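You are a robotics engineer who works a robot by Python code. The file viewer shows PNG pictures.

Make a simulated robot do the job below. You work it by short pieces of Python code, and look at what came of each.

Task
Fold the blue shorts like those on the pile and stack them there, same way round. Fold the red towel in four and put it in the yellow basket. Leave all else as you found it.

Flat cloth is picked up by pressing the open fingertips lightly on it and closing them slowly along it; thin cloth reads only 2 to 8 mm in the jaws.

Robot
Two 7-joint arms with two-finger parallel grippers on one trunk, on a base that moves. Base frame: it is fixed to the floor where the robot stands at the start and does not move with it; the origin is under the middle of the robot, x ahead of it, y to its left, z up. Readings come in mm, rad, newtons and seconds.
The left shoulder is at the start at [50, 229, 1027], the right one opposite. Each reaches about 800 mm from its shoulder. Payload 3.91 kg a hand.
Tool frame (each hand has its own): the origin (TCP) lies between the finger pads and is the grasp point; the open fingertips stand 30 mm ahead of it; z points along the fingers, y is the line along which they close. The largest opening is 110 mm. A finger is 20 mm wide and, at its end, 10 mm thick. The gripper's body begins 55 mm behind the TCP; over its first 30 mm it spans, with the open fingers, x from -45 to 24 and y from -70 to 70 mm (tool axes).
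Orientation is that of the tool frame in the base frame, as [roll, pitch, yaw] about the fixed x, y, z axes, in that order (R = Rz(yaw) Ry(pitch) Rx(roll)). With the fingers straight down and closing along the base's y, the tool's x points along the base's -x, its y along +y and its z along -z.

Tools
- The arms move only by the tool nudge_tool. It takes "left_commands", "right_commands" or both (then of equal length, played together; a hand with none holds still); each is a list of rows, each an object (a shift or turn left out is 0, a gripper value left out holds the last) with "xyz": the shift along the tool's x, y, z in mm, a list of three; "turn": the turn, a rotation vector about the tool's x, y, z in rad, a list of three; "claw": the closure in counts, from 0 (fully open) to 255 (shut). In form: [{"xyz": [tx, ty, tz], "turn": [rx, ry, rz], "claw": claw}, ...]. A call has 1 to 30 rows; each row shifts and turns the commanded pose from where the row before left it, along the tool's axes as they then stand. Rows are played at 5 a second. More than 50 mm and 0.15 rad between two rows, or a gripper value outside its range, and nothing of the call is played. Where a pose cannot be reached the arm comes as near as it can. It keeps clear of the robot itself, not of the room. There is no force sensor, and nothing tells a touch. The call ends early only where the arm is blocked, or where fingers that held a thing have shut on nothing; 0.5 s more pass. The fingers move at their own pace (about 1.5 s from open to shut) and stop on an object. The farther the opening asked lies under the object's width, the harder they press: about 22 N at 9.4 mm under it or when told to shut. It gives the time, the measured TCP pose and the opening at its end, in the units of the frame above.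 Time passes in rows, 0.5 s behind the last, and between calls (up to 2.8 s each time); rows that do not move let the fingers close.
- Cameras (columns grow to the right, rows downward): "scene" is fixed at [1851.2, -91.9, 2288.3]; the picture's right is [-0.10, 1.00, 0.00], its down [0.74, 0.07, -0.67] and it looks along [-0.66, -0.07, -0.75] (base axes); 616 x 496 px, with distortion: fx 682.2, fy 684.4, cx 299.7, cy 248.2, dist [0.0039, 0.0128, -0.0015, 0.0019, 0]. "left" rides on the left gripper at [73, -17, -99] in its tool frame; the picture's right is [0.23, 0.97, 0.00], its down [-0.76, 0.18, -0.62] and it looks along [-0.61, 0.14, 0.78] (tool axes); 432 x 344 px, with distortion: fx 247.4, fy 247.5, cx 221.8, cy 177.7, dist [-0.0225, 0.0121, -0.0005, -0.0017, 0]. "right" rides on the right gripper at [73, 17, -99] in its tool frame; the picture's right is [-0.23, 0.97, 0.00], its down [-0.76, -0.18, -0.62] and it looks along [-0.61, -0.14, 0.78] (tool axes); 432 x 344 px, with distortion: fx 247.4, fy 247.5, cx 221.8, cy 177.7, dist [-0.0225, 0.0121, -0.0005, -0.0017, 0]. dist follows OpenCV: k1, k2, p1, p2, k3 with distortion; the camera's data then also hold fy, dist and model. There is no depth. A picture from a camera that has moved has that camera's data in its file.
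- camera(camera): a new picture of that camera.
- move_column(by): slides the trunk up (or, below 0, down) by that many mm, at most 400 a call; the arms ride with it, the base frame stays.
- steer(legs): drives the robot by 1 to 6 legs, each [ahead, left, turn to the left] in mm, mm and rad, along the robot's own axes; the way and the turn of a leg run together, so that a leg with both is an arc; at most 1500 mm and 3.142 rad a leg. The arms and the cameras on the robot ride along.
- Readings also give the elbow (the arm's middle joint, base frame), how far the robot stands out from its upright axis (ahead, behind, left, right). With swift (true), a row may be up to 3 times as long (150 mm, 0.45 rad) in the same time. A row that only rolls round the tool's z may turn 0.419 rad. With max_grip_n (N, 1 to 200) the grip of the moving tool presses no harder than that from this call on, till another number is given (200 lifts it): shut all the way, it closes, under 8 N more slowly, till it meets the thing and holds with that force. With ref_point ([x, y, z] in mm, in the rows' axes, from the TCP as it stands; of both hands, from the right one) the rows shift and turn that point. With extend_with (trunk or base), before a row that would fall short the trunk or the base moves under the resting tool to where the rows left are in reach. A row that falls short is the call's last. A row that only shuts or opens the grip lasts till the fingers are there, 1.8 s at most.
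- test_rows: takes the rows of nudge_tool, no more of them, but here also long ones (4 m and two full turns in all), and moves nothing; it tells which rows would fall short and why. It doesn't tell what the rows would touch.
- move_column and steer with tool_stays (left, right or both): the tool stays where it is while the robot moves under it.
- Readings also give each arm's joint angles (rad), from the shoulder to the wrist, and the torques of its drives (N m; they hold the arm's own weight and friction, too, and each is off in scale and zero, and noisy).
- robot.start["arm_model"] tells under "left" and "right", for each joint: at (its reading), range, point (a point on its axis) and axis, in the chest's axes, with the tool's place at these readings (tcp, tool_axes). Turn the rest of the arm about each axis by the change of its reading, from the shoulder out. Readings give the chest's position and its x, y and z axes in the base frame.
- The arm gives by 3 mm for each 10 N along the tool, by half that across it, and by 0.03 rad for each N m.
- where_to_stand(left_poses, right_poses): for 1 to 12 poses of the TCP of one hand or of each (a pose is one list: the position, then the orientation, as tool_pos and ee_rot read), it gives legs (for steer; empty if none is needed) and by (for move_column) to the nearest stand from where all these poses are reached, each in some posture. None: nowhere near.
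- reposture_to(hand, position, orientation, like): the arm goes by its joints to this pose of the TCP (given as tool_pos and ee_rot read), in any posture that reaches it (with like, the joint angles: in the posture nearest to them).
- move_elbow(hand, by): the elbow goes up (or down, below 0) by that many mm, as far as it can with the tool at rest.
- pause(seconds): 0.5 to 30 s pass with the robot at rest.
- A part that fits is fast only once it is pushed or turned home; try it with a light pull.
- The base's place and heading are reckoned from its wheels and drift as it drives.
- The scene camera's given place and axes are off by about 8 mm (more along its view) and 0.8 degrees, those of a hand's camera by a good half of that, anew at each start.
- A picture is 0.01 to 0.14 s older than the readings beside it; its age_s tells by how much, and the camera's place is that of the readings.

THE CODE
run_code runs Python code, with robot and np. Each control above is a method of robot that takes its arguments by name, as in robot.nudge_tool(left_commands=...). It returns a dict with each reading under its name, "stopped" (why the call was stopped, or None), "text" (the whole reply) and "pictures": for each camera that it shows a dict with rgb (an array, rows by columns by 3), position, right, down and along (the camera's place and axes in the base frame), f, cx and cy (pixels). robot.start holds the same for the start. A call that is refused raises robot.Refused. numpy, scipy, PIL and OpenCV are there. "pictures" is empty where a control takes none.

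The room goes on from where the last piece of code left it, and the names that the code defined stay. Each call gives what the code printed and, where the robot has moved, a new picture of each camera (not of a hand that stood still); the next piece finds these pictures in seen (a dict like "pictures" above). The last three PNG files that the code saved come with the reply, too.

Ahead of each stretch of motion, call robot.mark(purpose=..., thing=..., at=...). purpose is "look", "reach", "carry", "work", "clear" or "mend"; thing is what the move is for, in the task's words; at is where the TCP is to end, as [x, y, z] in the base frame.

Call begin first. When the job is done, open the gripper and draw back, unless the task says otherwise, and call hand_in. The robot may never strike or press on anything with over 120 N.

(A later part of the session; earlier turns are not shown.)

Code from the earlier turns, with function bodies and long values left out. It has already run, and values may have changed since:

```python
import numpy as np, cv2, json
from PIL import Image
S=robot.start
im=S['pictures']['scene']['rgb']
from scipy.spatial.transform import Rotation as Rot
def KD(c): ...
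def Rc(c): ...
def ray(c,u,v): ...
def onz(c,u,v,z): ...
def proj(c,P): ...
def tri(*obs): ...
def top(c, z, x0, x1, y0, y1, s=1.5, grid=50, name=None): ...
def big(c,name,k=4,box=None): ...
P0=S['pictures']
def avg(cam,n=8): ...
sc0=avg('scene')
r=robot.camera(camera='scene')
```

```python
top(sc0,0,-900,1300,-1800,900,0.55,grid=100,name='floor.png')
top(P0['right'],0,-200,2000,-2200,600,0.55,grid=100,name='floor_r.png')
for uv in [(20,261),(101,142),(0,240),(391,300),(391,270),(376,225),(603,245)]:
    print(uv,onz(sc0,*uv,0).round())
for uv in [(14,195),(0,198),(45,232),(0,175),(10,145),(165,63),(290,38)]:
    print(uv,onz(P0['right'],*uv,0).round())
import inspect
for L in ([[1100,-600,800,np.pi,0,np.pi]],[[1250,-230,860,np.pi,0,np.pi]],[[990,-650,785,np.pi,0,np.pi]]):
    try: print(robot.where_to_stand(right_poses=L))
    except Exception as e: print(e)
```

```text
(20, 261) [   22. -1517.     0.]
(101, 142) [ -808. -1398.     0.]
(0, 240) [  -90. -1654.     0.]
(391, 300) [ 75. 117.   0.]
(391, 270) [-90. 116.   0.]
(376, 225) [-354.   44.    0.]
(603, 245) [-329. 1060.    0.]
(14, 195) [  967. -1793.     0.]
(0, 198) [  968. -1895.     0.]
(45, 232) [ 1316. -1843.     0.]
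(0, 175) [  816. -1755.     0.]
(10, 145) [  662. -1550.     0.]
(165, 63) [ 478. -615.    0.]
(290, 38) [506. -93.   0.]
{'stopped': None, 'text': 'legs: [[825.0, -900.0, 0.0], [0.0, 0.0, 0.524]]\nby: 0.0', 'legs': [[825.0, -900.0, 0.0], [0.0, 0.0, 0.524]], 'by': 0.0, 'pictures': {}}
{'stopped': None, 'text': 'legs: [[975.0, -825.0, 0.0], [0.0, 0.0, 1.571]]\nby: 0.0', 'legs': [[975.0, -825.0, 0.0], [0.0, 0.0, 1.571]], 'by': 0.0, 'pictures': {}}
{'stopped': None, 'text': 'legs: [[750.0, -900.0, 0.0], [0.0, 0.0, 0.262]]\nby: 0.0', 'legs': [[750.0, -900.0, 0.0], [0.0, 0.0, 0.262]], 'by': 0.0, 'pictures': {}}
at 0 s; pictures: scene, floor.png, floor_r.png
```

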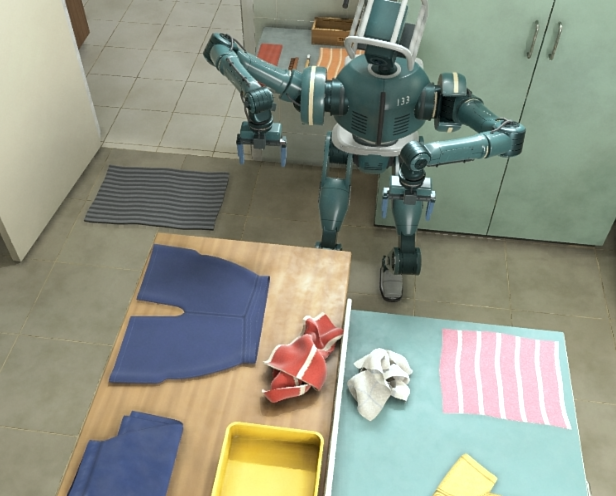

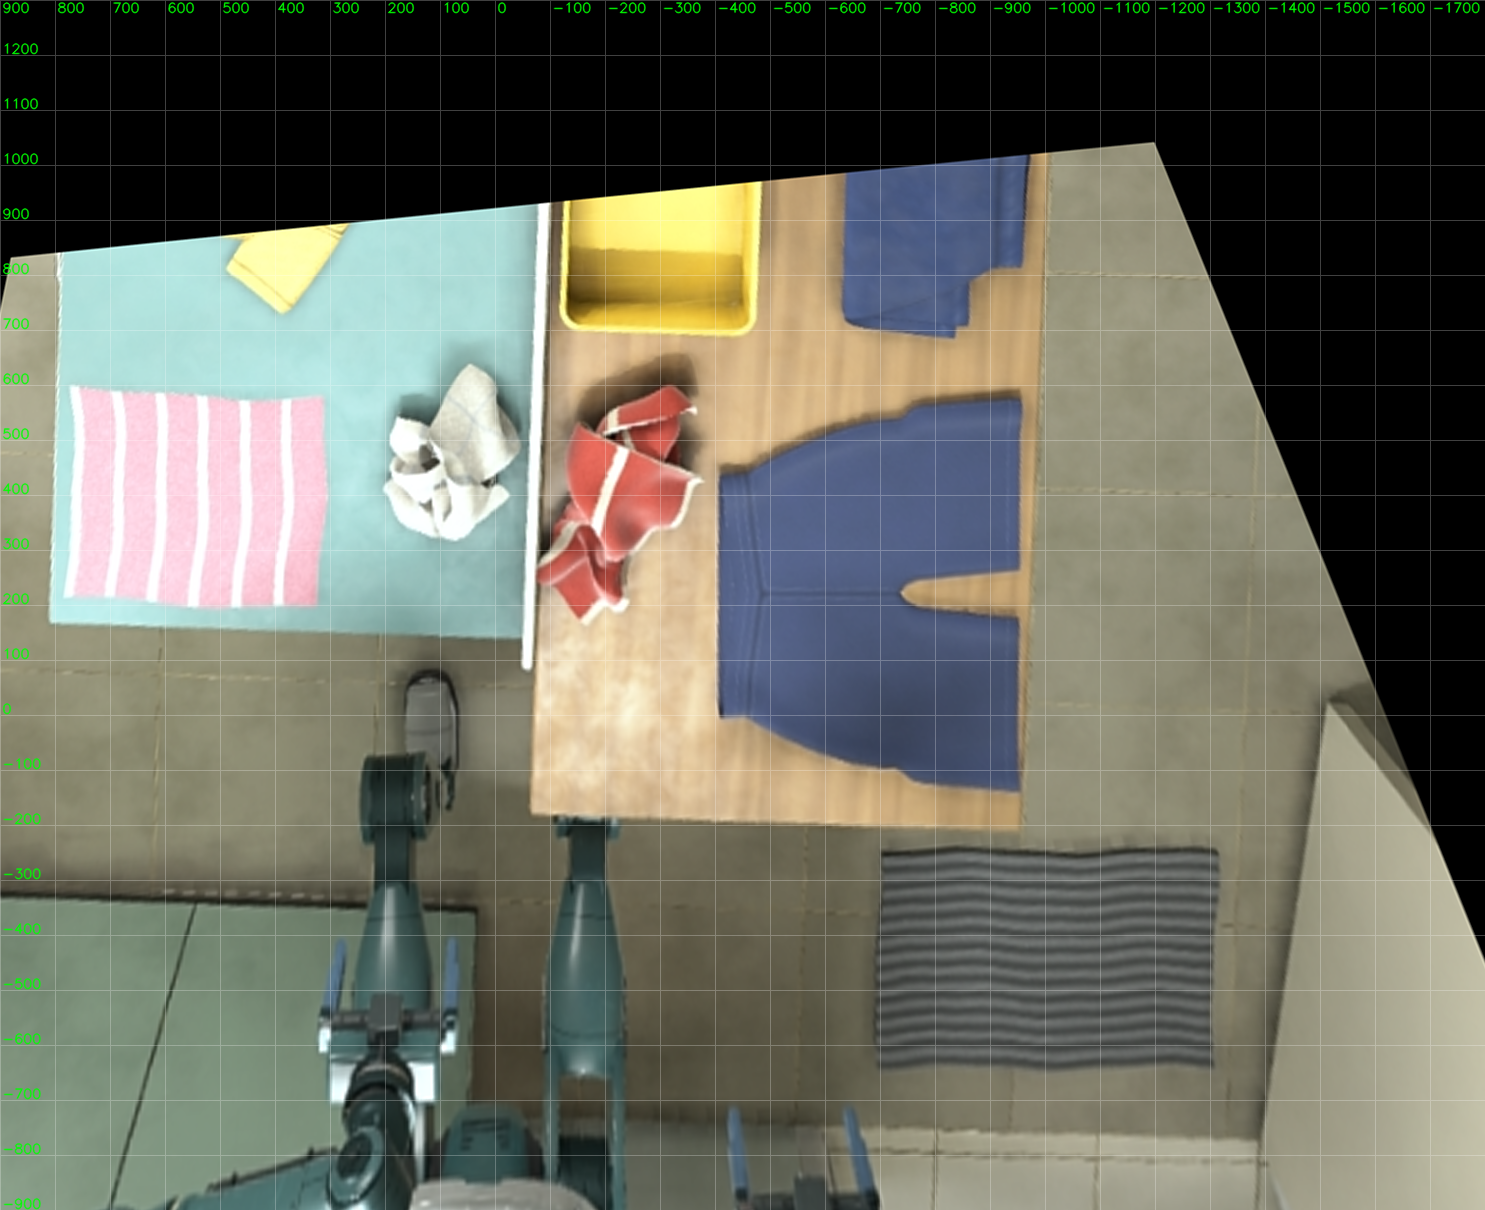

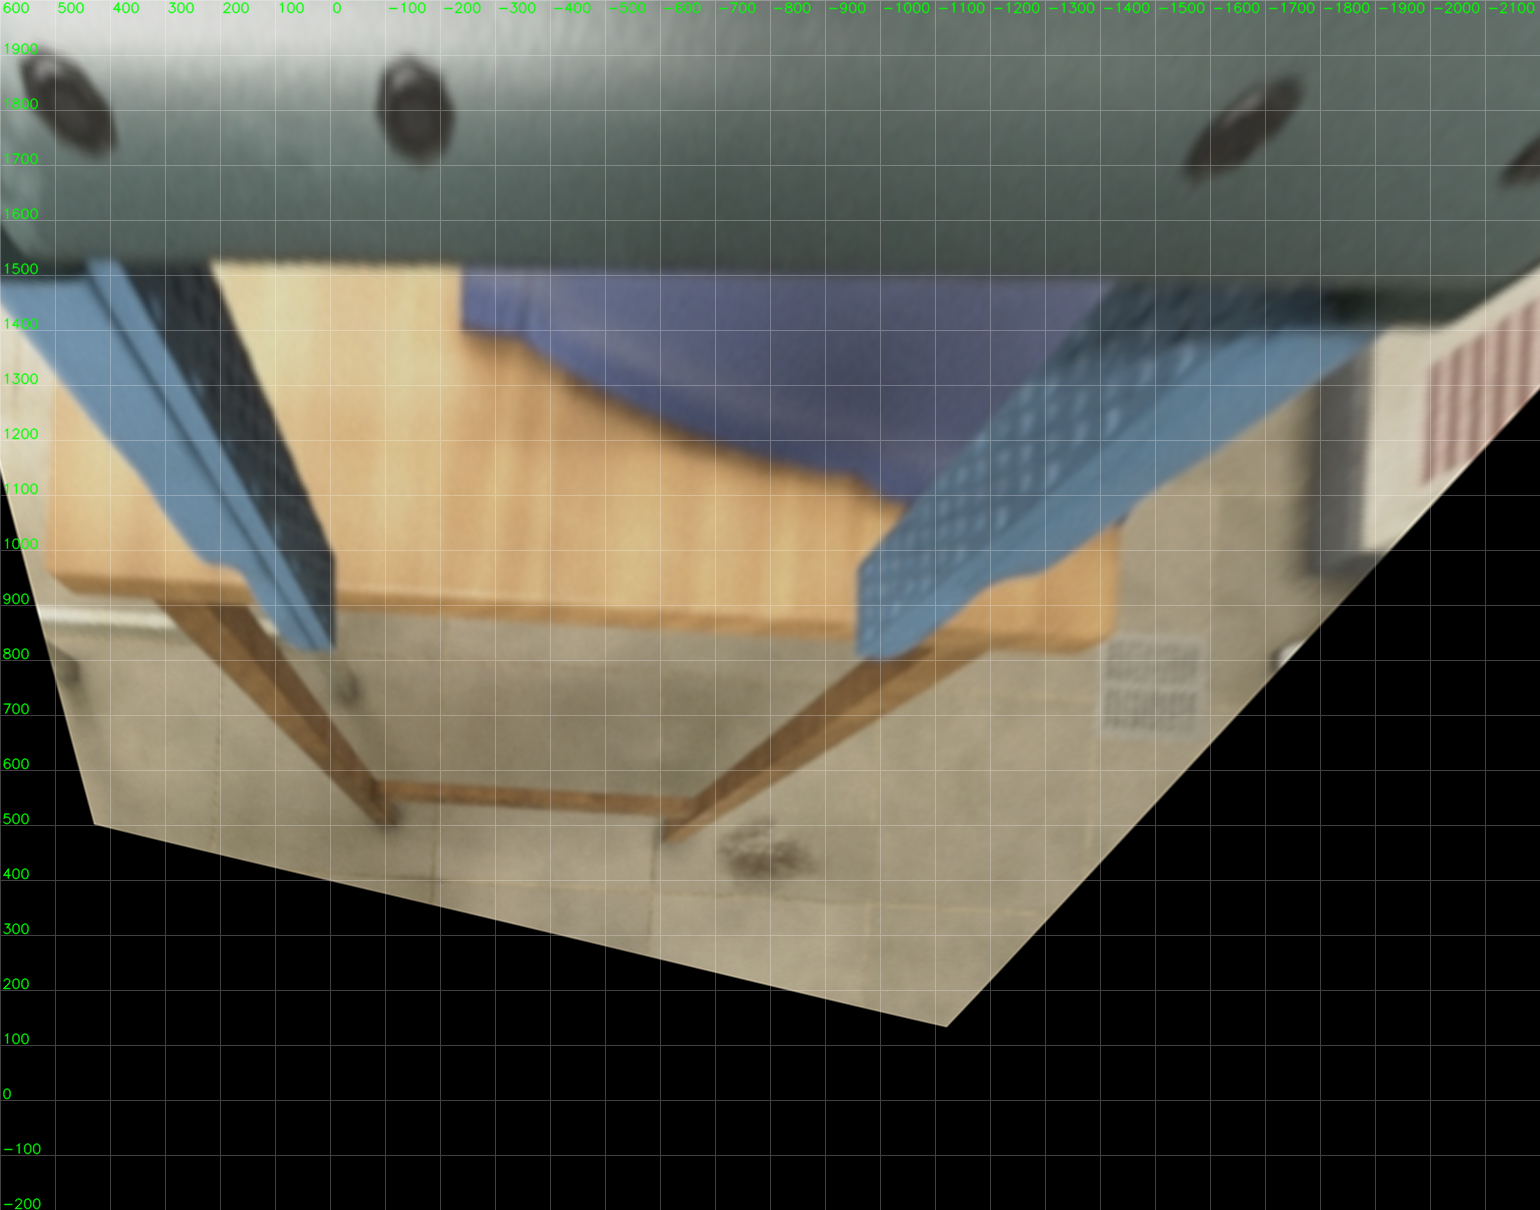

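```python
pi=np.pi
def ws(**k):
    try:
        r=robot.where_to_stand(**k); print(r['text'].replace('\n',' | '))
    except Exception as e: print('ERR',e)
ws(left_poses=[[885,-325,800,pi,0,-pi/2]],right_poses=[[970,-650,800,pi,0,-pi/2]])
ws(left_poses=[[885,-325,800,pi,0,-pi/2]],right_poses=[[940,-650,800,pi,0,-pi/2]])
ws(left_poses=[[885,-325,800,pi,0,-pi/2]],right_poses=[[990,-650,800,pi,0,-pi/2]])
ws(left_poses=[[885,-325,800,pi,0,-pi/2],[620,-325,820,pi,0,-pi/2]],right_poses=[[970,-650,800,pi,0,-pi/2],[535,-650,820,pi,0,-pi/2]])
ws(left_poses=[[885,-325,800,pi,0,-pi/2]])
ws(left_poses=[[950,-250,800,pi,0,-pi/2]],right_poses=[[950,-550,800,pi,0,-pi/2]])
AM=S['arm_model']
def fk(h,q):
    m=AM[h];T=np.eye(4);pts=[];axs=[]
    for i in range(7):
        a=np.array(m['axis'][i]);a=a/np.linalg.norm(a);p=np.array(m['point'][i])
        pts.append(T[:3,:3]@p+T[:3,3]);axs.append(T[:3,:3]@a)
        R=Rot.from_rotvec(a*(q[i]-m['at'][i])).as_matrix();M=np.eye(4);M[:3,:3]=R;M[:3,3]=p-R@p;T=T@M
    return T[:3,:3]@np.array(m['tcp'])+T[:3,3],T[:3,:3]@np.array(m['tool_axes']).T,np.array(pts),np.array(axs)
for h in ('left','right'):
    for e in (0.035,0.1,0.2,0.4,0.6,2.0,2.513):
        q=np.array(AM[h]['at']);q[3]=e;p,R,pts,_=fk(h,q);print(h,e,np.linalg.norm(pts[5]-pts[1]).round())
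for uv in [(406,261),(406,274),(328,247),(378,155),(372,172)]:
    print(uv,[onz(sc0,*uv,z).round().tolist() for z in (300,400,500,750,850,950)])
big(sc0,'rob.png',6,(280,90,460,310))
```

```text
legs: [[750.0, -900.0, 0.0], [0.0, 0.0, 0.262]] | by: 0.0
legs: [[750.0, -900.0, 0.0], [0.0, 0.0, 0.262]] | by: 0.0
legs: [[750.0, -900.0, 0.0], [0.0, 0.0, 0.262]] | by: 0.0
legs: None | by: None
legs: [[150.0, -375.0, 0.0], [0.0, 0.0, -1.047]] | by: 0.0
legs: [[750.0, -900.0, 0.0], [0.0, 0.0, 0.524]] | by: 0.0
left 0.035 611.0
left 0.1 611.0
left 0.2 611.0
left 0.4 606.0
left 0.6 595.0
left 2.0 363.0
left 2.513 227.0
right 0.035 611.0
right 0.1 611.0
right 0.2 611.0
right 0.4 606.0
right 0.6 595.0
right 2.0 363.0
right 2.513 227.0
(406, 261) [[114.0, 145.0, 300.0], [202.0, 133.0, 400.0], [289.0, 121.0, 500.0], [507.0, 91.0, 750.0], [595.0, 80.0, 850.0], [682.0, 68.0, 950.0]]
(406, 274) [[179.0, 145.0, 300.0], [263.0, 133.0, 400.0], [347.0, 121.0, 500.0], [557.0, 91.0, 750.0], [642.0, 79.0, 850.0], [726.0, 67.0, 950.0]]
(328, 247) [[72.0, -158.0, 300.0], [162.0, -154.0, 400.0], [251.0, -151.0, 500.0], [475.0, -143.0, 750.0], [564.0, -139.0, 850.0], [654.0, -136.0, 950.0]]
(378, 155) [[-494.0, 24.0, 300.0], [-376.0, 18.0, 400.0], [-258.0, 12.0, 500.0], [37.0, -2.0, 750.0], [155.0, -8.0, 850.0], [273.0, -14.0, 950.0]]
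(372, 172) [[-380.0, 1.0, 300.0], [-267.0, -4.0, 400.0], [-155.0, -9.0, 500.0], [125.0, -20.0, 750.0], [237.0, -25.0, 850.0], [350.0, -30.0, 950.0]]
at 0 s; pictures: scene, rob.png
```

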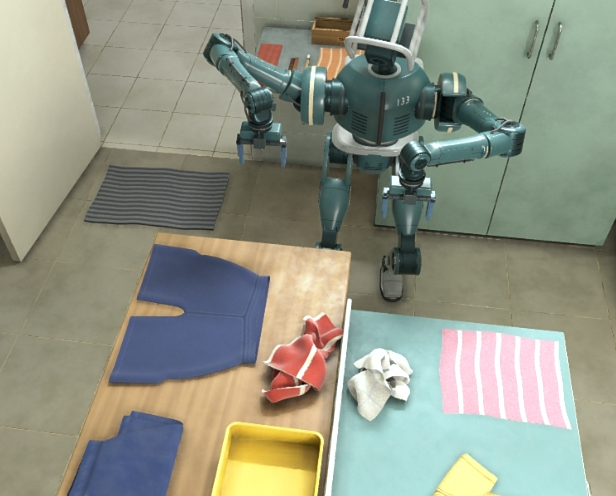

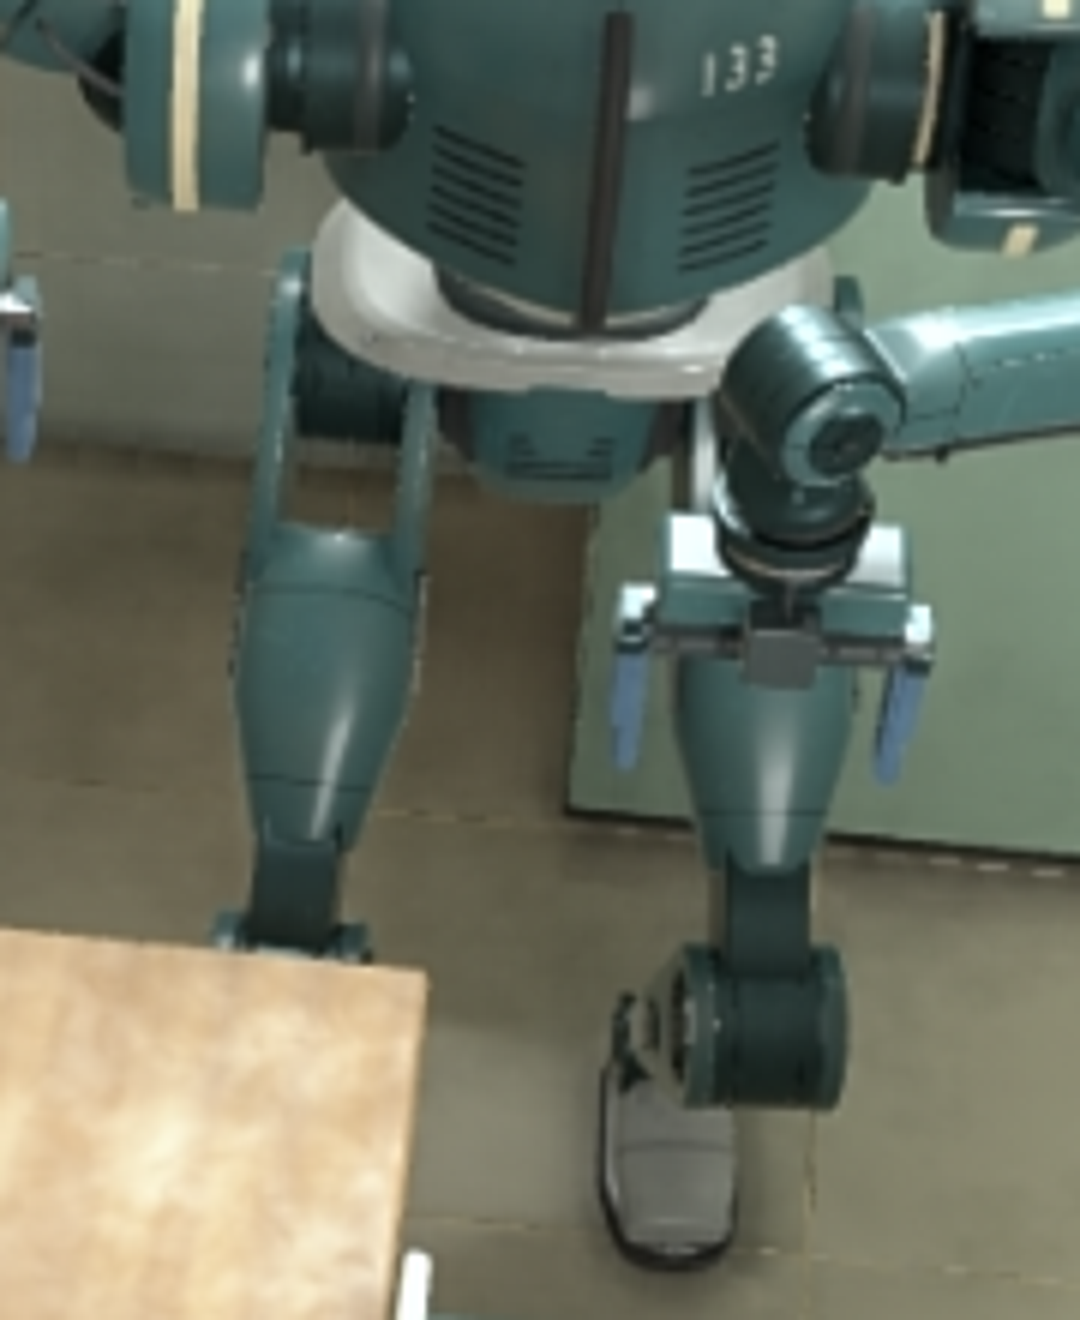

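```python
def leg(p0,p1):
    th=p1[2]-p0[2]; d=np.array(p1[:2],float)-np.array(p0[:2],float)
    a=-(p0[2]+th/2); k=1 if abs(th)<1e-6 else (th/2)/np.sin(th/2)
    v=k*np.array([[np.cos(a),-np.sin(a)],[np.sin(a),np.cos(a)]])@d
    return [float(v[0]),float(v[1]),float(th)]
ST=dict(S)
def upd(r,show=True):
    global ST
    for k,v in r.items():
        if k!='pictures': ST[k]=v
    if show:
        print('stopped:',r['stopped'],'t',r.get('time_s'))
        for h in ('left','right'):
            print(h,ST[h+'_tool_pos'],ST[h+'_ee_rot'],'gap',ST[h+'_finger_gap'])
        print('base',ST['robot x, y, heading'],'chest',ST['chest position'])
    return r
way=[S['robot x, y, heading'],[150,-950,0],[600,-950,0],[930,-1010,pi/2]]
legs=[leg(a,b) for a,b in zip(way,way[1:])];print(legs)
robot.mark(purpose='reach',thing='blue shorts',at=[852,-537,969])
r=upd(robot.steer(legs=legs));print(r['text'])
```

```text
[[147.35025056666336, -949.847983433312, -0.002], [450.0, 0.0, 0.0], [212.05750411731108, -306.3052837250048, 1.5707963267948966]]
stopped: None t 14.9
left [831.6, -521.6, 969.0] [-3.138, 0.0, -1.529] gap 109.9
right [1257.7, -636.1, 1018.9] [3.136, 0.004, -1.536] gap 109.9
base [927.7, -986.1, 1.617] chest [928.9, -991.3, 1026.5]
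time_s: 14.9
left_tool_pos: [831.6, -521.6, 969.0]
left_ee_rot: [-3.138, 0.0, -1.529]
left_finger_gap: 109.9
left_joint angles: [1.874, 0.422, -1.571, 1.527, -1.297, 1.702, -2.018]
left_joint torques: [19.92, -0.19, 5.6, -1.09, 0.18, -0.19, 0.02]
left_elbow: [577.8, -677.9, 1113.1]
right_tool_pos: [1257.7, -636.1, 1018.9]
right_ee_rot: [3.136, 0.004, -1.536]
right_finger_gap: 109.9
right_joint angles: [-0.065, 2.11, 0.386, 2.004, 2.187, -1.588, 0.572]
right_joint torques: [6.52, 7.17, 4.87, -3.16, -0.09, 0.0, 0.0]
right_elbow: [1415.9, -892.0, 1189.9]
trunk travel left (down, up): [-247.0, 256.0]
robot x, y, heading: [927.7, -986.1, 1.617]
stands out: [520.0, 300.0, 400.0, 560.0]
chest position: [928.9, -991.3, 1026.5]
chest axes: [[-0.0411, 0.9992, 0.0001], [-0.9992, -0.0411, -0.0001], [-0.0001, -0.0001, 1.0]]
cut short: leg 3
at 15 s; pictures: scene, right, left
```

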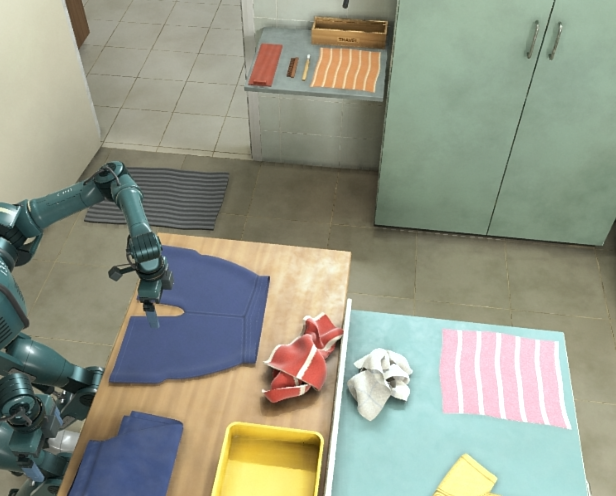

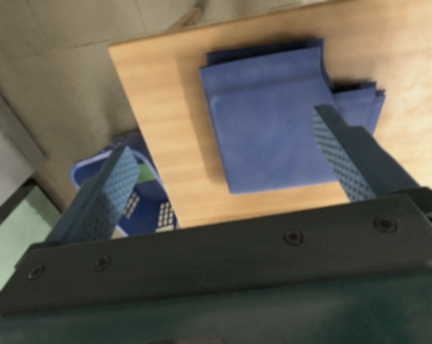

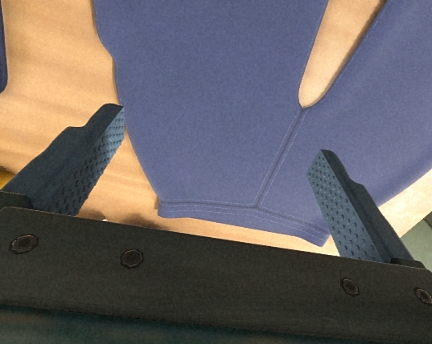

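```python
A1={k:avg(k,6) for k in ('scene','left','right')}
big(A1['right'],'r.png',4);big(A1['left'],'l.png',4)
big(A1['scene'],'s.png',6,(0,150,260,496))
for k in A1: print(k,A1[k]['position'])
```

```text
scene [1851.2  -91.9 2288.3]
left [ 851.6 -593.8 1068.4]
right [1244.  -709.4 1117.7]
at 15 s; pictures: r.png, l.png
```

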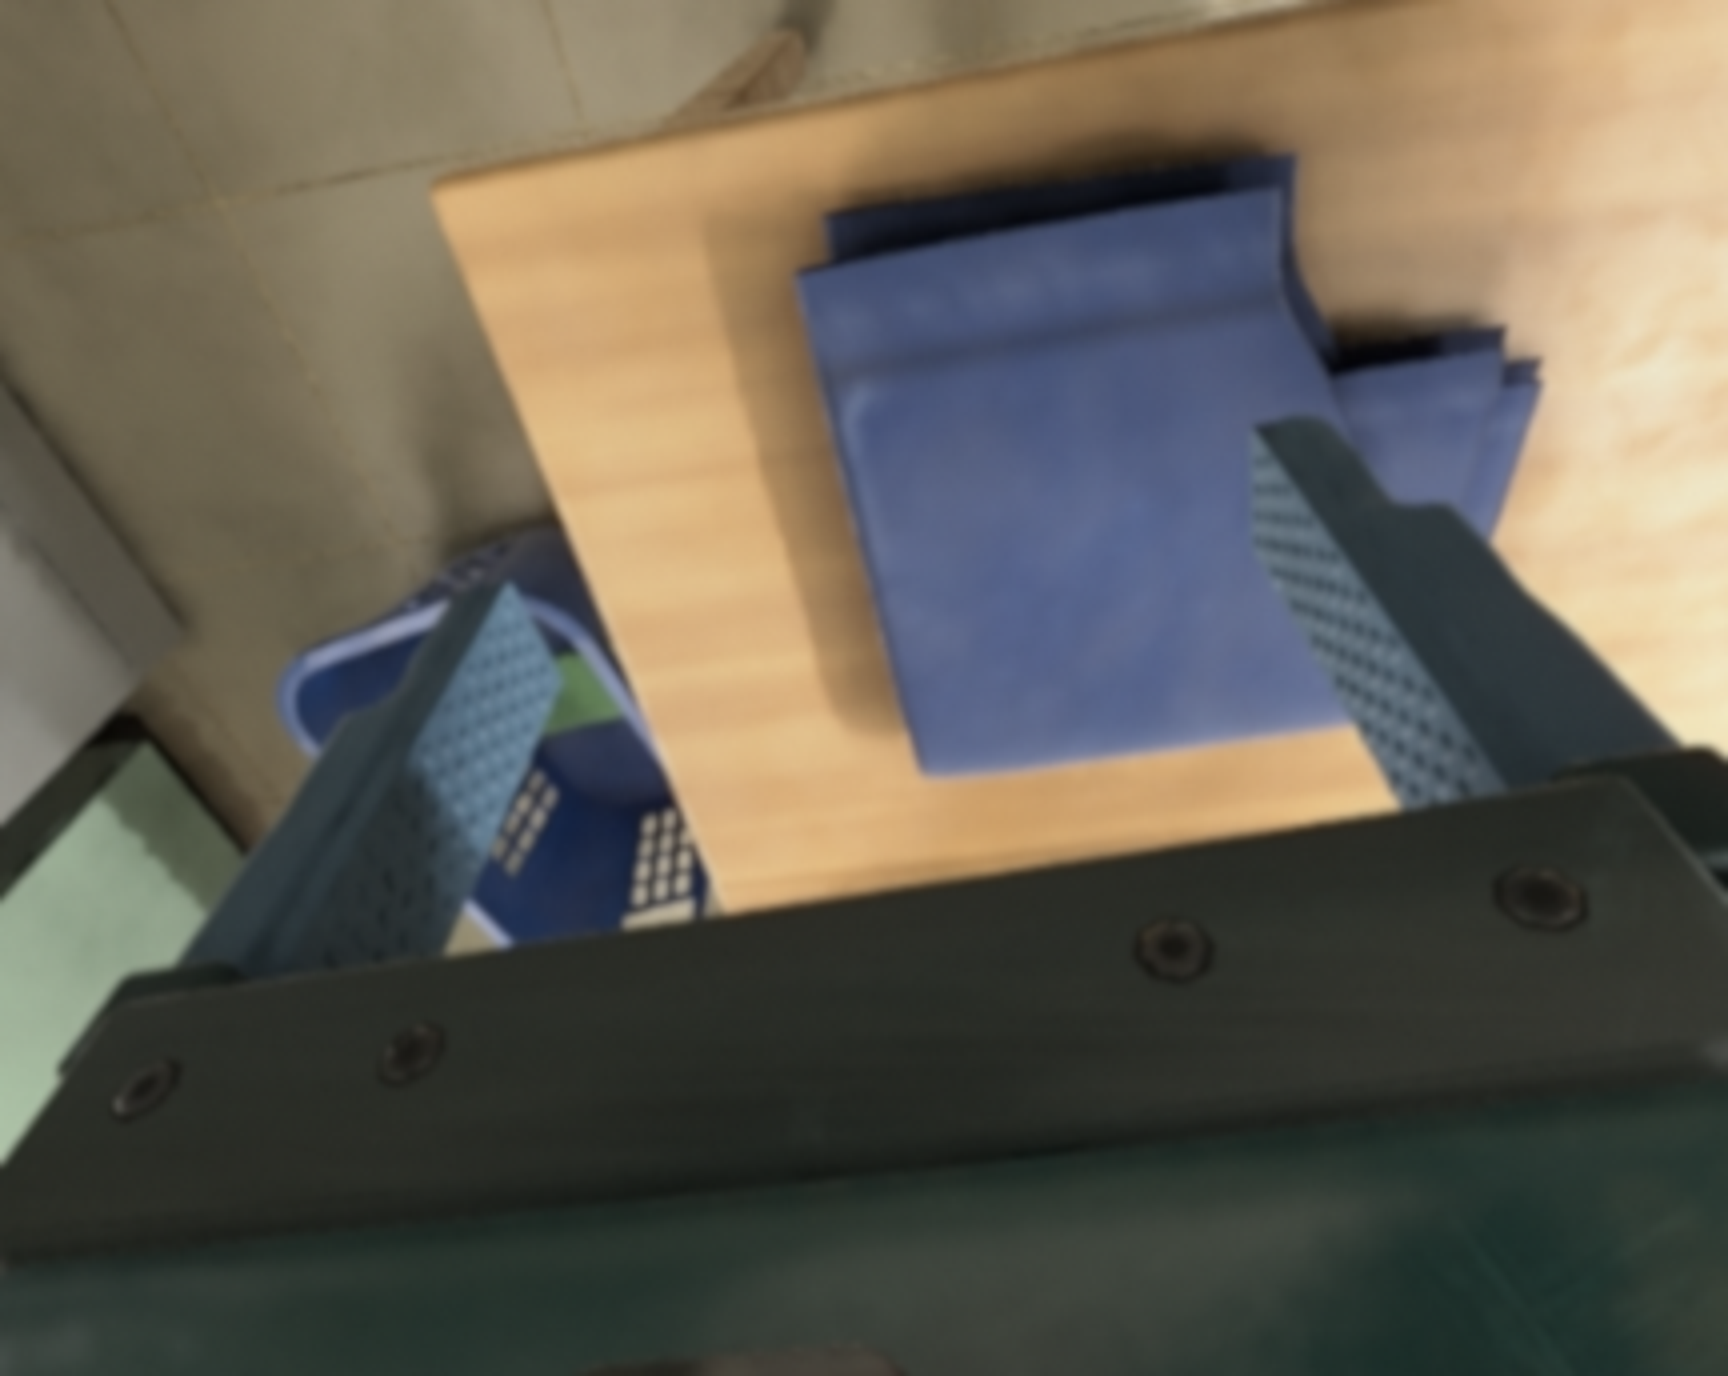

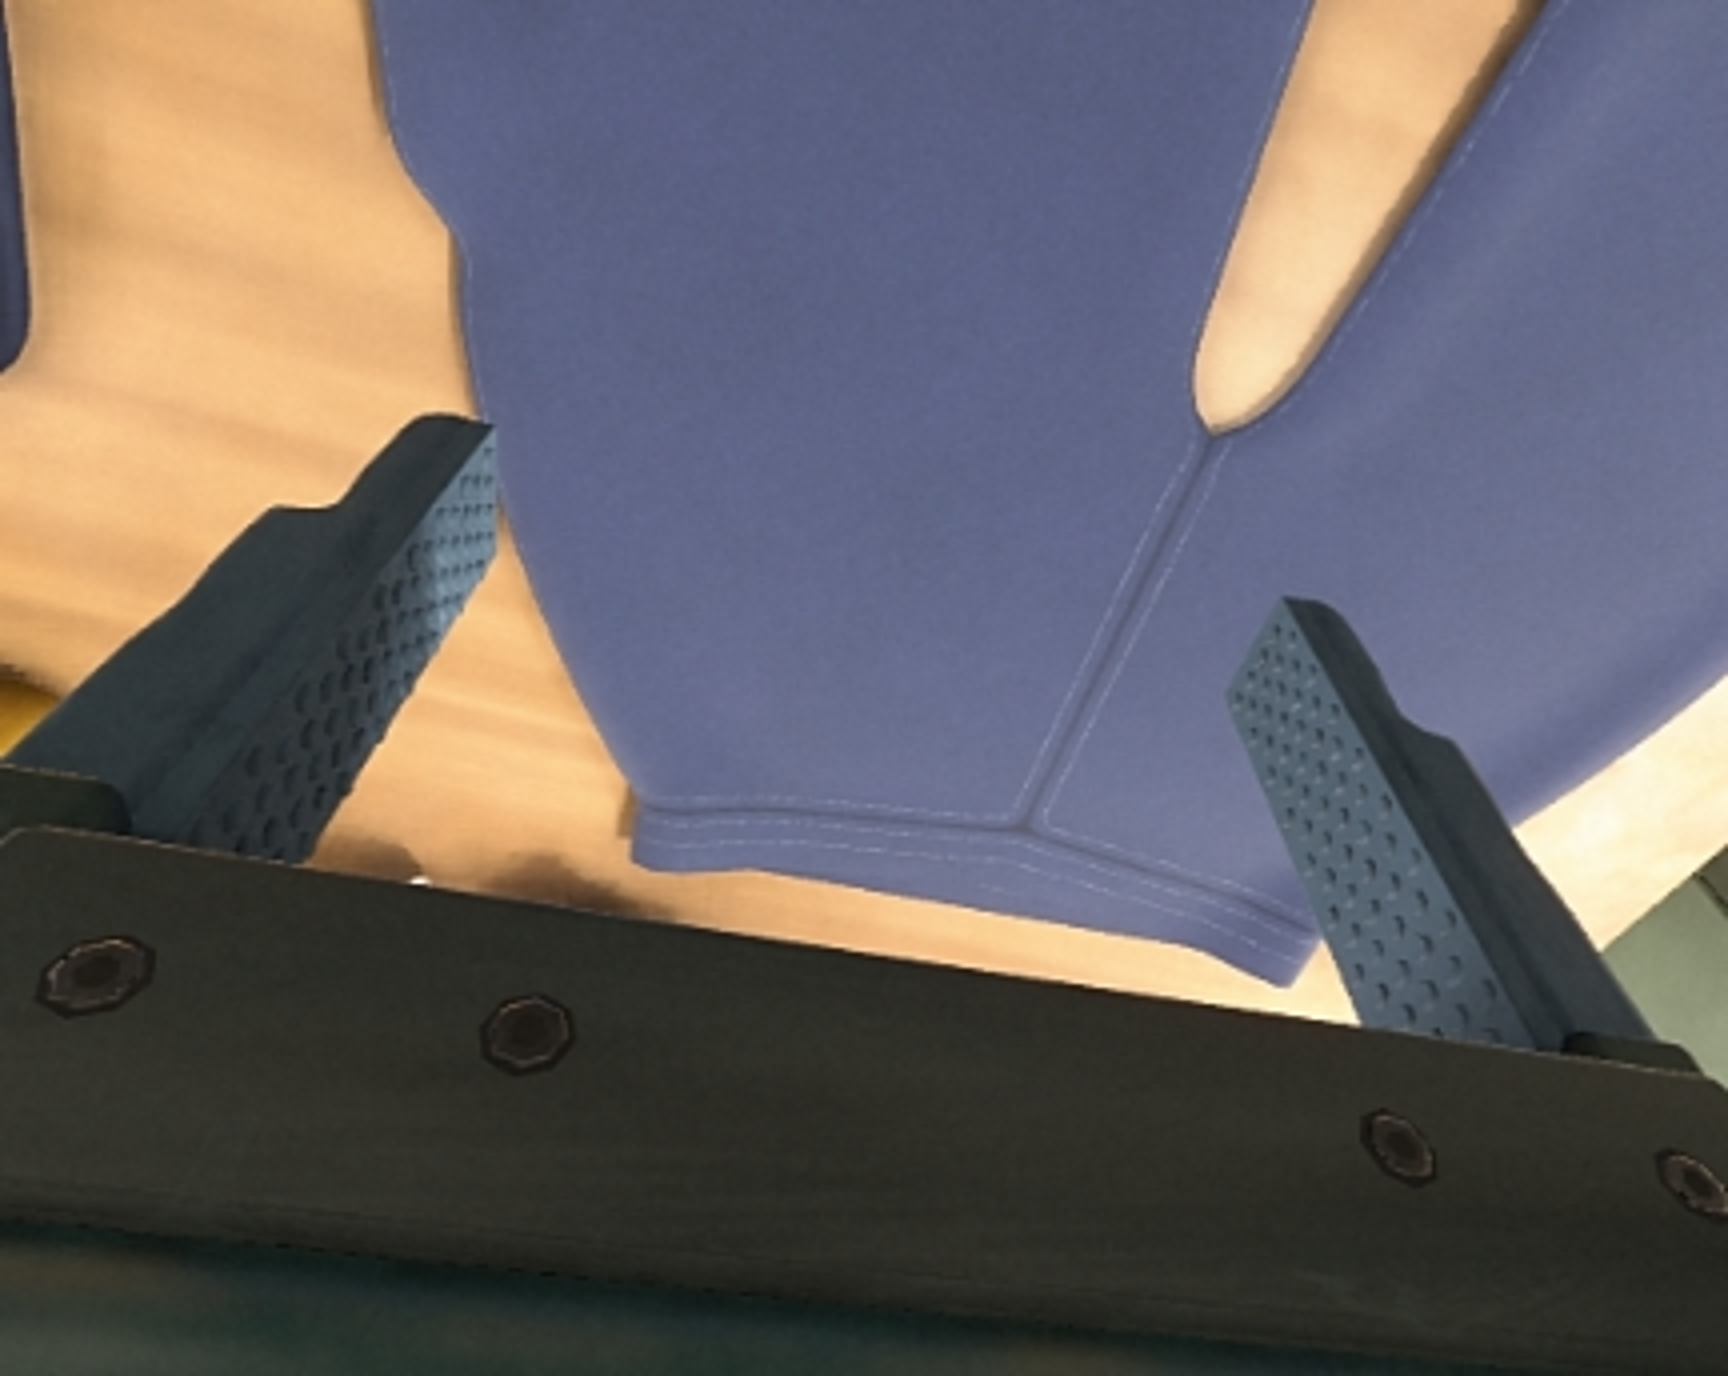

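```python
def zoom(c,box,k,name,pts=None,step=10):
    im=c['rgb'][box[1]:box[3],box[0]:box[2]]
    o=cv2.resize(im,None,fx=k,fy=k,interpolation=cv2.INTER_CUBIC)
    for u in range((box[0]+step-1)//step*step,box[2],step):
        x=int((u-box[0]+.5)*k);cv2.line(o,(x,0),(x,8),(0,255,0),1);cv2.putText(o,str(u),(x-12,20),0,.4,(0,255,0),1,cv2.LINE_AA)
    for v in range((box[1]+step-1)//step*step,box[3],step):
        y=int((v-box[1]+.5)*k);cv2.line(o,(0,y),(8,y),(0,255,0),1);cv2.putText(o,str(v),(10,y+4),0,.4,(0,255,0),1,cv2.LINE_AA)
    if pts is not None:
        for u,v in pts: cv2.circle(o,(int((u-box[0]+.5)*k),int((v-box[1]+.5)*k)),4,(255,0,0),1,cv2.LINE_AA)
    Image.fromarray(o).save(name)
def pose(h): return np.array(ST[h+'_tool_pos'],float),Rot.from_euler('xyz',ST[h+'_ee_rot']).as_matrix()
def tips(h):
    p,R=pose(h);g=ST[h+'_finger_gap']/2+5
    return np.array([p+R@[0,s*g,30] for s in (-1,1)])
print(tips('left'),proj(A1['scene'],tips('left')))
zoom(A1['scene'],(90,220,290,400),8,'z.png',proj(A1['scene'],tips('left')))
t0=[np.array(S[h+'_tool_pos'])+Rot.from_euler('xyz',S[h+'_ee_rot']).as_matrix()@[0,s*60,30] for h in ('left','right') for s in (-1,1)]
print(proj(sc0,t0))
zoom(sc0,(220,120,450,240),7,'z0.png',proj(sc0,t0))
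print('crotch',tri((A1['scene'],184.3,312),(A1['left'],303,108)))
print('V',tri((A1['scene'],244.5,316),(A1['left'],256.8,206.5)))
print('w+',tri((A1['scene'],255.3,363),(A1['left'],158.3,214.5)))
print('w-',tri((A1['scene'],269.5,276),(A1['left'],322,246.3)))
print('pile waist',tri((A1['scene'],89.3,439.7),(A1['right'],319.3,46.3)))
print('pile hem1',tri((A1['scene'],123.5,415.5),(A1['right'],374.7,86.5)))
print('pile hem2',tri((A1['scene'],131.8,410.5),(A1['right'],384.7,94.5)))
```

```text
[[ 891.604942   -519.09055239  939.21557273]
 [ 771.81042849 -524.10044067  938.78481449]] [[165.07871222 310.62723926]
 [173.8699232  272.98398708]]
[[387.36097862 205.73828436]
 [430.57548323 208.84095798]
 [244.82867248 151.63837808]
 [285.66151196 154.24200702]]
crotch (array([ 744.24353497, -513.08534256,  770.50497317]), [23.6, 23.6])
V (array([ 745.85142804, -347.45591792,  780.82813539]), [24.4, 24.4])
w+ (array([ 892.42596143, -290.24254518,  780.24986976]), [25.2, 25.2])
w- (array([ 616.003803  , -302.07660776,  801.99995997]), [23.9, 23.9])
pile waist (array([1170.20694335, -641.94634114,  829.50244758]), [18.6, 18.6])
pile hem1 (array([1105.08624623, -584.34988423,  831.23085202]), [16.7, 16.7])
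pile hem2 (array([1089.00675332, -570.05359187,  827.37197602]), [16.2, 16.2])
at 15 s; pictures: z.png, z0.png
```

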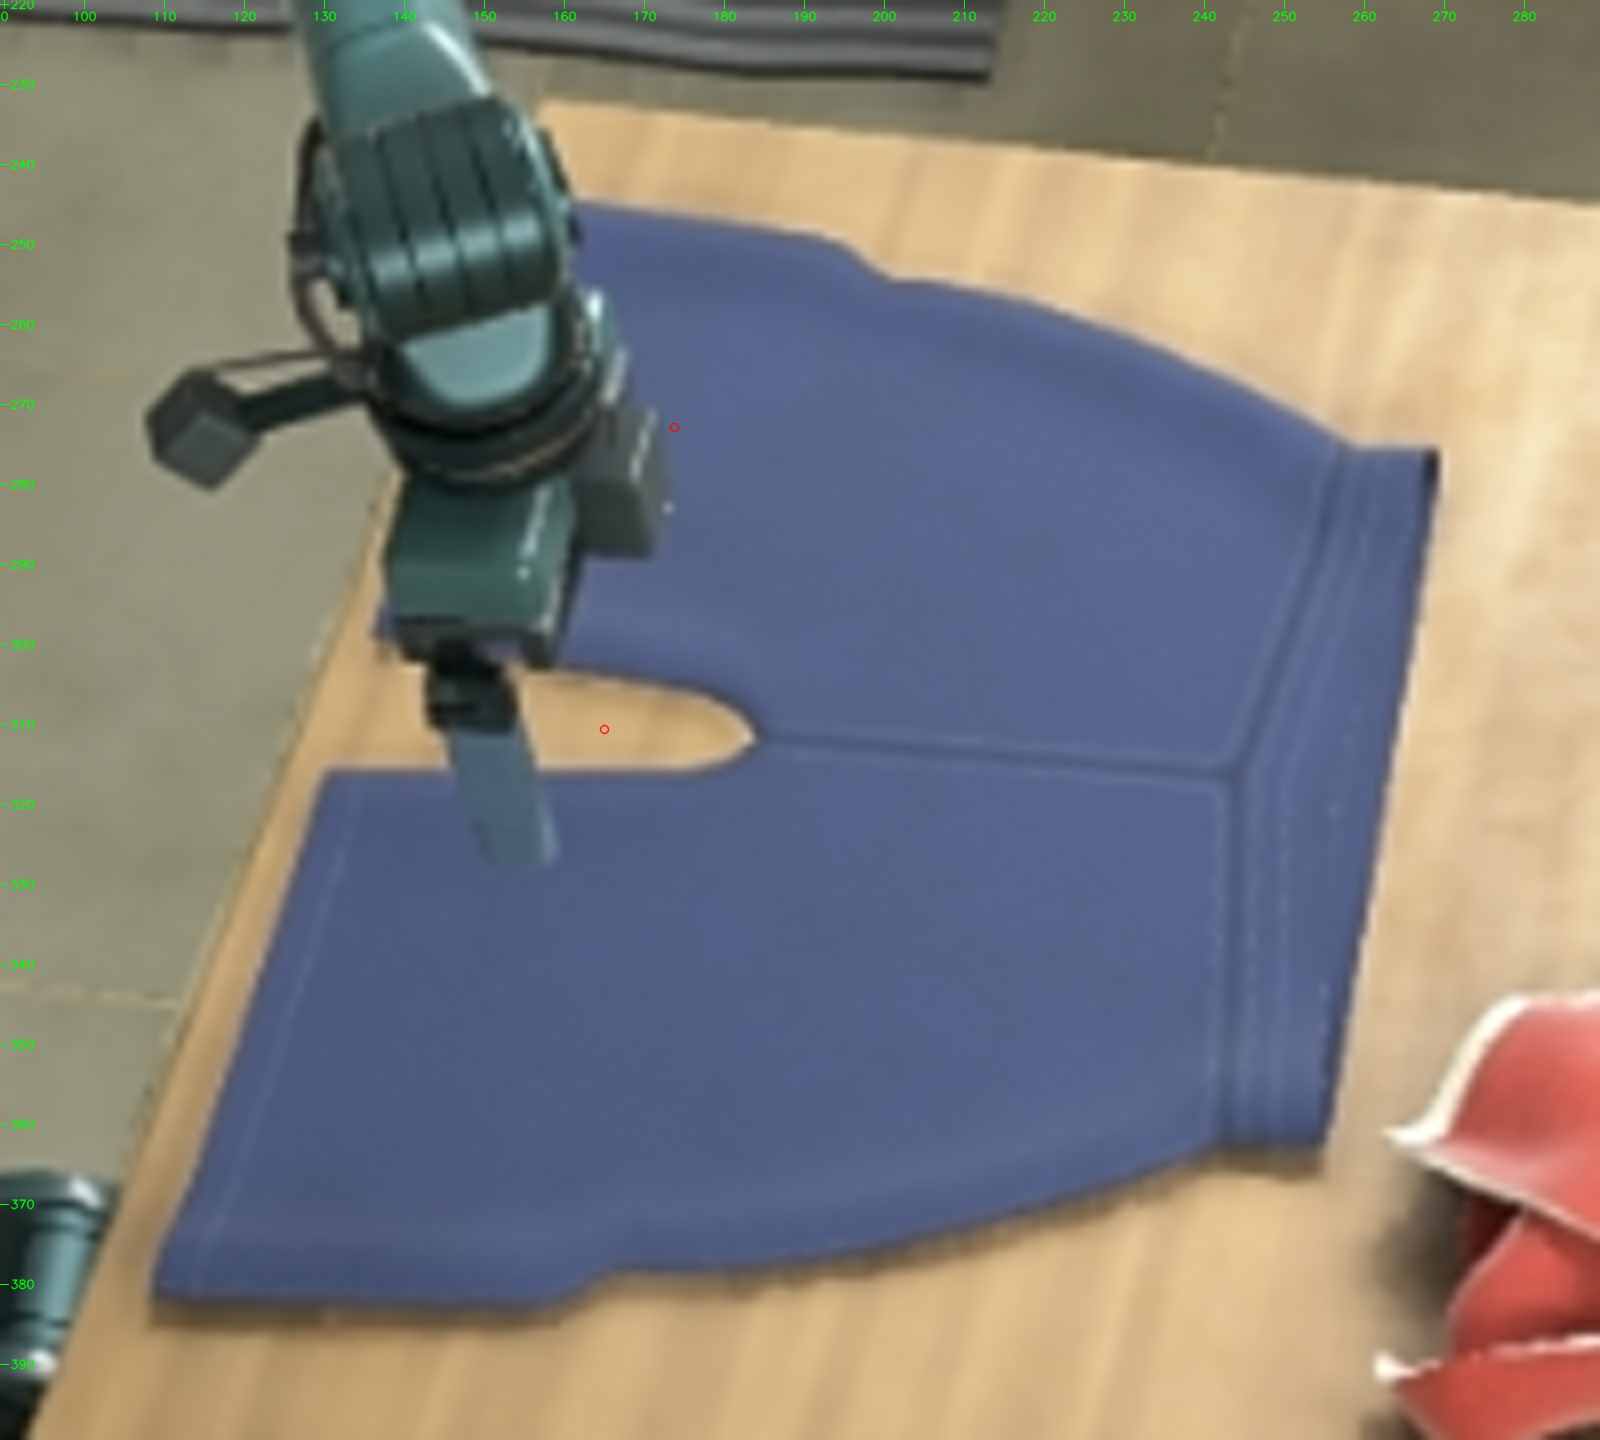

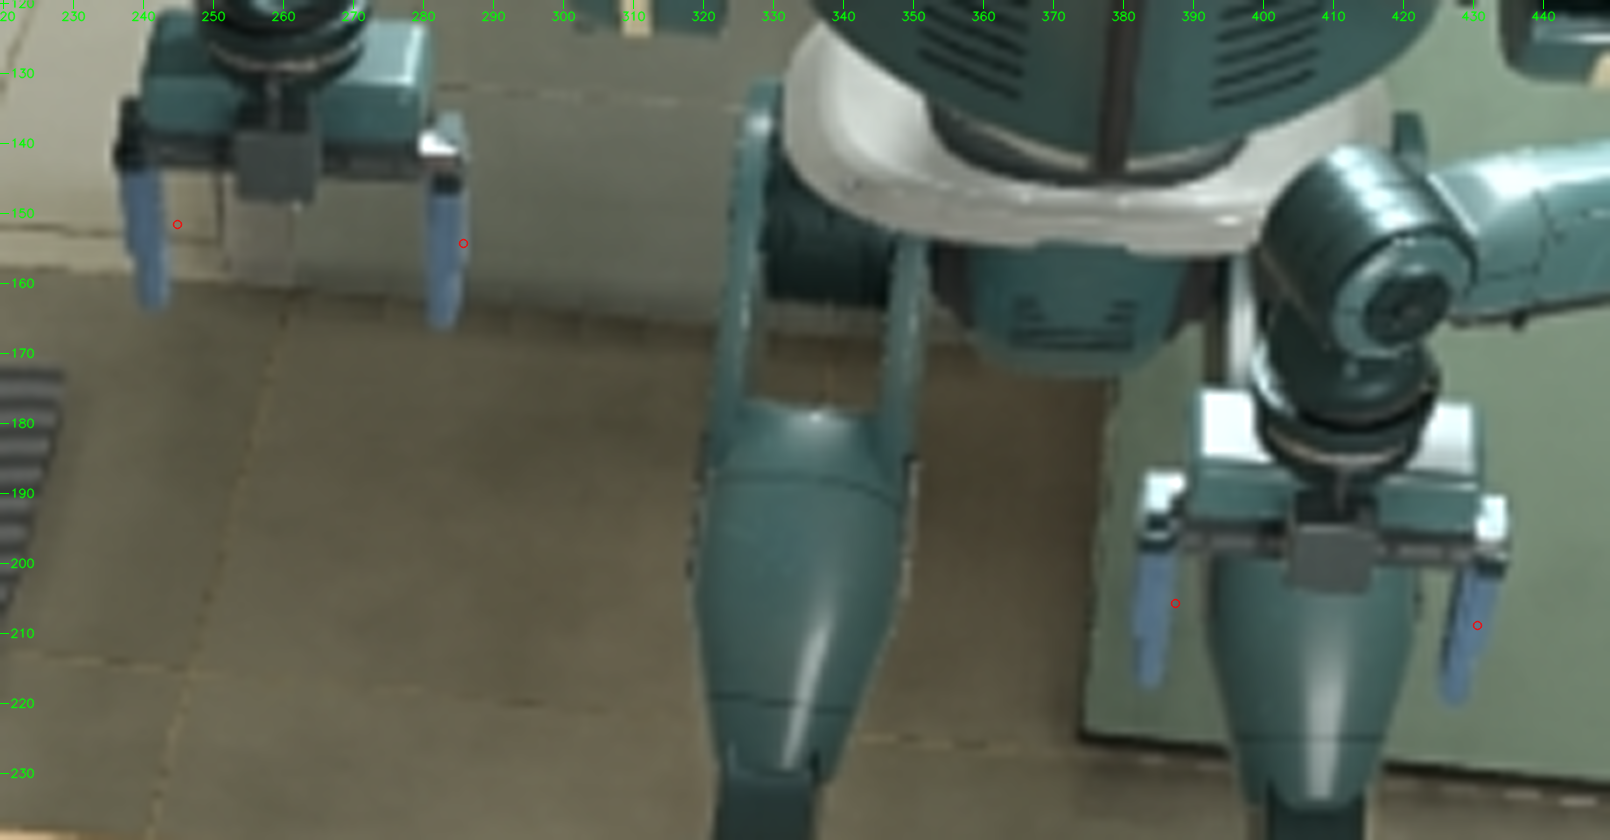

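```python
from scipy.optimize import least_squares
def toolpose_of(st,h): return np.array(st[h+'_tool_pos'],float),Rot.from_euler('xyz',st[h+'_ee_rot']).as_matrix()
# views: name -> (camera dict, kind, stand)
VIEW={'s':(sc0,'scene',0),'l0':(P0['left'],'left',0),'r0':(P0['right'],'right',0),'l1':(A1['left'],'left',1),'r1':(A1['right'],'right',1)}
STANDS={1:np.array([928,-986.])}
OBS={ # point -> list of (view,u,v,sigma px)
 'crotch':[('s',183.8,311.8,.5),('l1',303,108,1)],
 'V':[('s',244,316,.5),('l1',256.5,206.3,1)],
 'w+':[('s',255,362.5,.7),('l1',158,214.5,1.5)],
 'w-':[('s',269,275.7,.7),('l1',321.5,246.3,1.5),('r0',276.3,201.5,1.5)],
 'pw':[('s',89,439.6,.7),('r1',319,46.3,1)],
 'ph1':[('s',123.3,415.3,.7),('r1',374.7,86.5,1)],
 'ph2':[('s',131.7,410.3,.7),('r1',384.7,94.5,1)],
 'T1':[('s',156.7,232,.7),('r0',55,166,2)],
 'T2':[('s',350.7,251.8,.7),('r0',423,109,2),('l0',86,35,2)],
 'T3':[('r1',107.3,46,1)],
}
ONT={'T1':(0,1.5),'T2':(0,1.5),'T3':(0,1.5),'crotch':(4,3),'V':(4,3)}
TIP=[] # (stand, reckoned 3D point, scene u,v)
for h,uvs in (('left',[(383.7,217.8),(427.2,220.3)]),('right',[(241.2,163.8),(282.7,166.3)])):
    p,R=toolpose_of(S,h)
    for s,uv in zip((-1,1),uvs): TIP.append((0,p+R@[-9,s*59,30],*uv))
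p,R=pose('left');TIP.append((1,p+R@[0,-63,30],154.2,327.3))
FING={'left':[([10,-55,30],123.5,105.5),([-10,-55,30],123.5,137.5),([10,55,30],320.7,148.8),([-10,55,30],306,173)],
      'right':[([10,-55,30],127.3,145),([-10,-55,30],139.3,169.3),([10,55,30],312.7,106.3),([-10,55,30],312.7,138)]}
for h in FING:
    p,R=toolpose_of(S,h);print(h,proj(P0[h],[p+R@f[0] for f in FING[h]]).round(1).tolist())
def camfix(c,e):
    c=dict(c);R=Rc(c);c['position']=np.array(c['position'],float)+R@e[:3];R=R@Rot.from_rotvec(e[3:]/1000).as_matrix()
    c['right'],c['down'],c['along']=R.T;return c
def drift(k,D):
    if k==0: return np.eye(3),np.zeros(3)
    d=D[k];R=Rot.from_rotvec([0,0,d[2]/1000]).as_matrix();c=np.r_[STANDS[k],0]
    return R,c-R@c+np.r_[d[:2],0]
def camT(c,R,t):
    c=dict(c);c['position']=R@c['position']+t
    for k in('right','down','along'):c[k]=R@c[k]
    return c
def solveBA(verbose=True):
    names=list(OBS);ks=sorted(STANDS)
    def unpack(x):
        E={'scene':x[:6],'left':x[6:12],'right':x[12:18]};zt=x[18]
        D={k:x[19+3*i:22+3*i] for i,k in enumerate(ks)};o=19+3*len(ks)
        return E,zt,D,{n:x[o+3*i:o+3*i+3] for i,n in enumerate(names)}
    def res(x,lab=False):
        E,zt,D,Pn=unpack(x);r=[];L=[]
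        def add(v,l): r.extend(v);L.append((l,np.round(v,1).tolist()))
        add(E['scene']/[6,6,14,12,12,12],'Es')
        for h in('left','right'): add(E[h]/[3,3,4,6,6,6],'E'+h)
        prev=np.zeros(3)
        for k in ks: add((D[k]-prev)/[30,30,25],f'D{k}');prev=D[k]
        C={v:camT(camfix(c,E[kind]),*drift(k,D)) for v,(c,kind,k) in VIEW.items()}
        for n in names:
            for v,u_,v_,s in OBS[n]: add((proj(C[v],Pn[n])[0]-[u_,v_])/s,n+':'+v)
            if n in ONT: add([(Pn[n][2]-zt-ONT[n][0])/ONT[n][1]],n+':z')
        for k,P,u,v in TIP:
            R,t=drift(k,D);add((proj(C['s'],R@P+t)[0]-[u,v])/1.2,'tip')
        for h in FING:
            p,R=toolpose_of(S,h);c=camfix(P0[h],E[h])
            for f in FING[h]: add((proj(c,p+R@f[0])[0]-f[1:])/2.,'fing'+h)
        for f in EXTRA: add(f(E,zt,D,Pn),'extra')
        return L if lab else np.array(r)
    x0=np.r_[np.zeros(18),765,np.zeros(3*len(ks))]
    for n in names:
        v,u_,v_,s=OBS[n][-1];x0=np.r_[x0,onz(VIEW[v][0],u_,v_,775)]
    so=least_squares(res,x0,loss='soft_l1',f_scale=2)
    global BE,ZT,BD,BP
    BE,ZT,BD,BP=unpack(so.x)
    cov=np.linalg.inv(so.jac.T@so.jac)
    if verbose:
        print('zt',ZT.round(1),'+-',np.sqrt(cov[18,18]).round(1),{k:v.round(1) for k,v in BE.items()},{k:v.round(1) for k,v in BD.items()})
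        print([l for l in res(so.x,True) if max(np.abs(l[1]))>1.5])
EXTRA=[]
solveBA()
CUR=1
def tocur(P,k=None):
    R,t=drift(CUR if k is None else k,BD);return (np.array(P,float)-t)@R
def fix(c,kind):
    c=camfix(c,BE[kind])
    if kind=='scene':
        R,t=drift(CUR,BD);c=camT(c,R.T,-R.T@t)
    return c
for n in BP: print(n,tocur(BP[n]).round(1))
a=top(fix(sc0,'scene'),ZT+3,450,1500,-750,0,1.3);b=top(fix(A1['right'],'right'),ZT+45,1000,1500,-750,-350,2.5,name='b.png')
Image.fromarray(a).save('a.png')
```

```text
left [[126.8, 105.0], [126.9, 136.7], [313.3, 145.0], [299.6, 170.7]]
right [[128.2, 145.8], [142.1, 171.5], [315.1, 106.3], [315.1, 138.0]]
zt 775.7 +- 2.6 {'scene': array([-0.1, -2.9, -5.9, 12. ,  4.5,  2.6]), 'left': array([-0.9, -1.8,  7.2,  3.2, -2.3, -1.8]), 'right': array([ 0.9,  0.6, -1.7, -0.9,  3.2, -4.7])} {1: array([  8.6, -16.7, -14.1])}
[('Eleft', [-0.3, -0.6, 1.8, 0.5, -0.4, -0.3])]
crotch [ 728.6 -503.3  779.4]
V [ 724.8 -334.7  779.9]
w+ [ 874.2 -280.7  786.8]
w- [ 583.6 -284.5  792.1]
pw [1143.4 -632.4  811.3]
ph1 [1070.3 -571.5  807.1]
ph2 [1052.9 -556.3  803. ]
T1 [ 434.5 -653.9  775.2]
T2 [453.9 -56.1 776.2]
T3 [1393.1 -673.7  775.7]
at 15 s; pictures: b.png, a.png
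```

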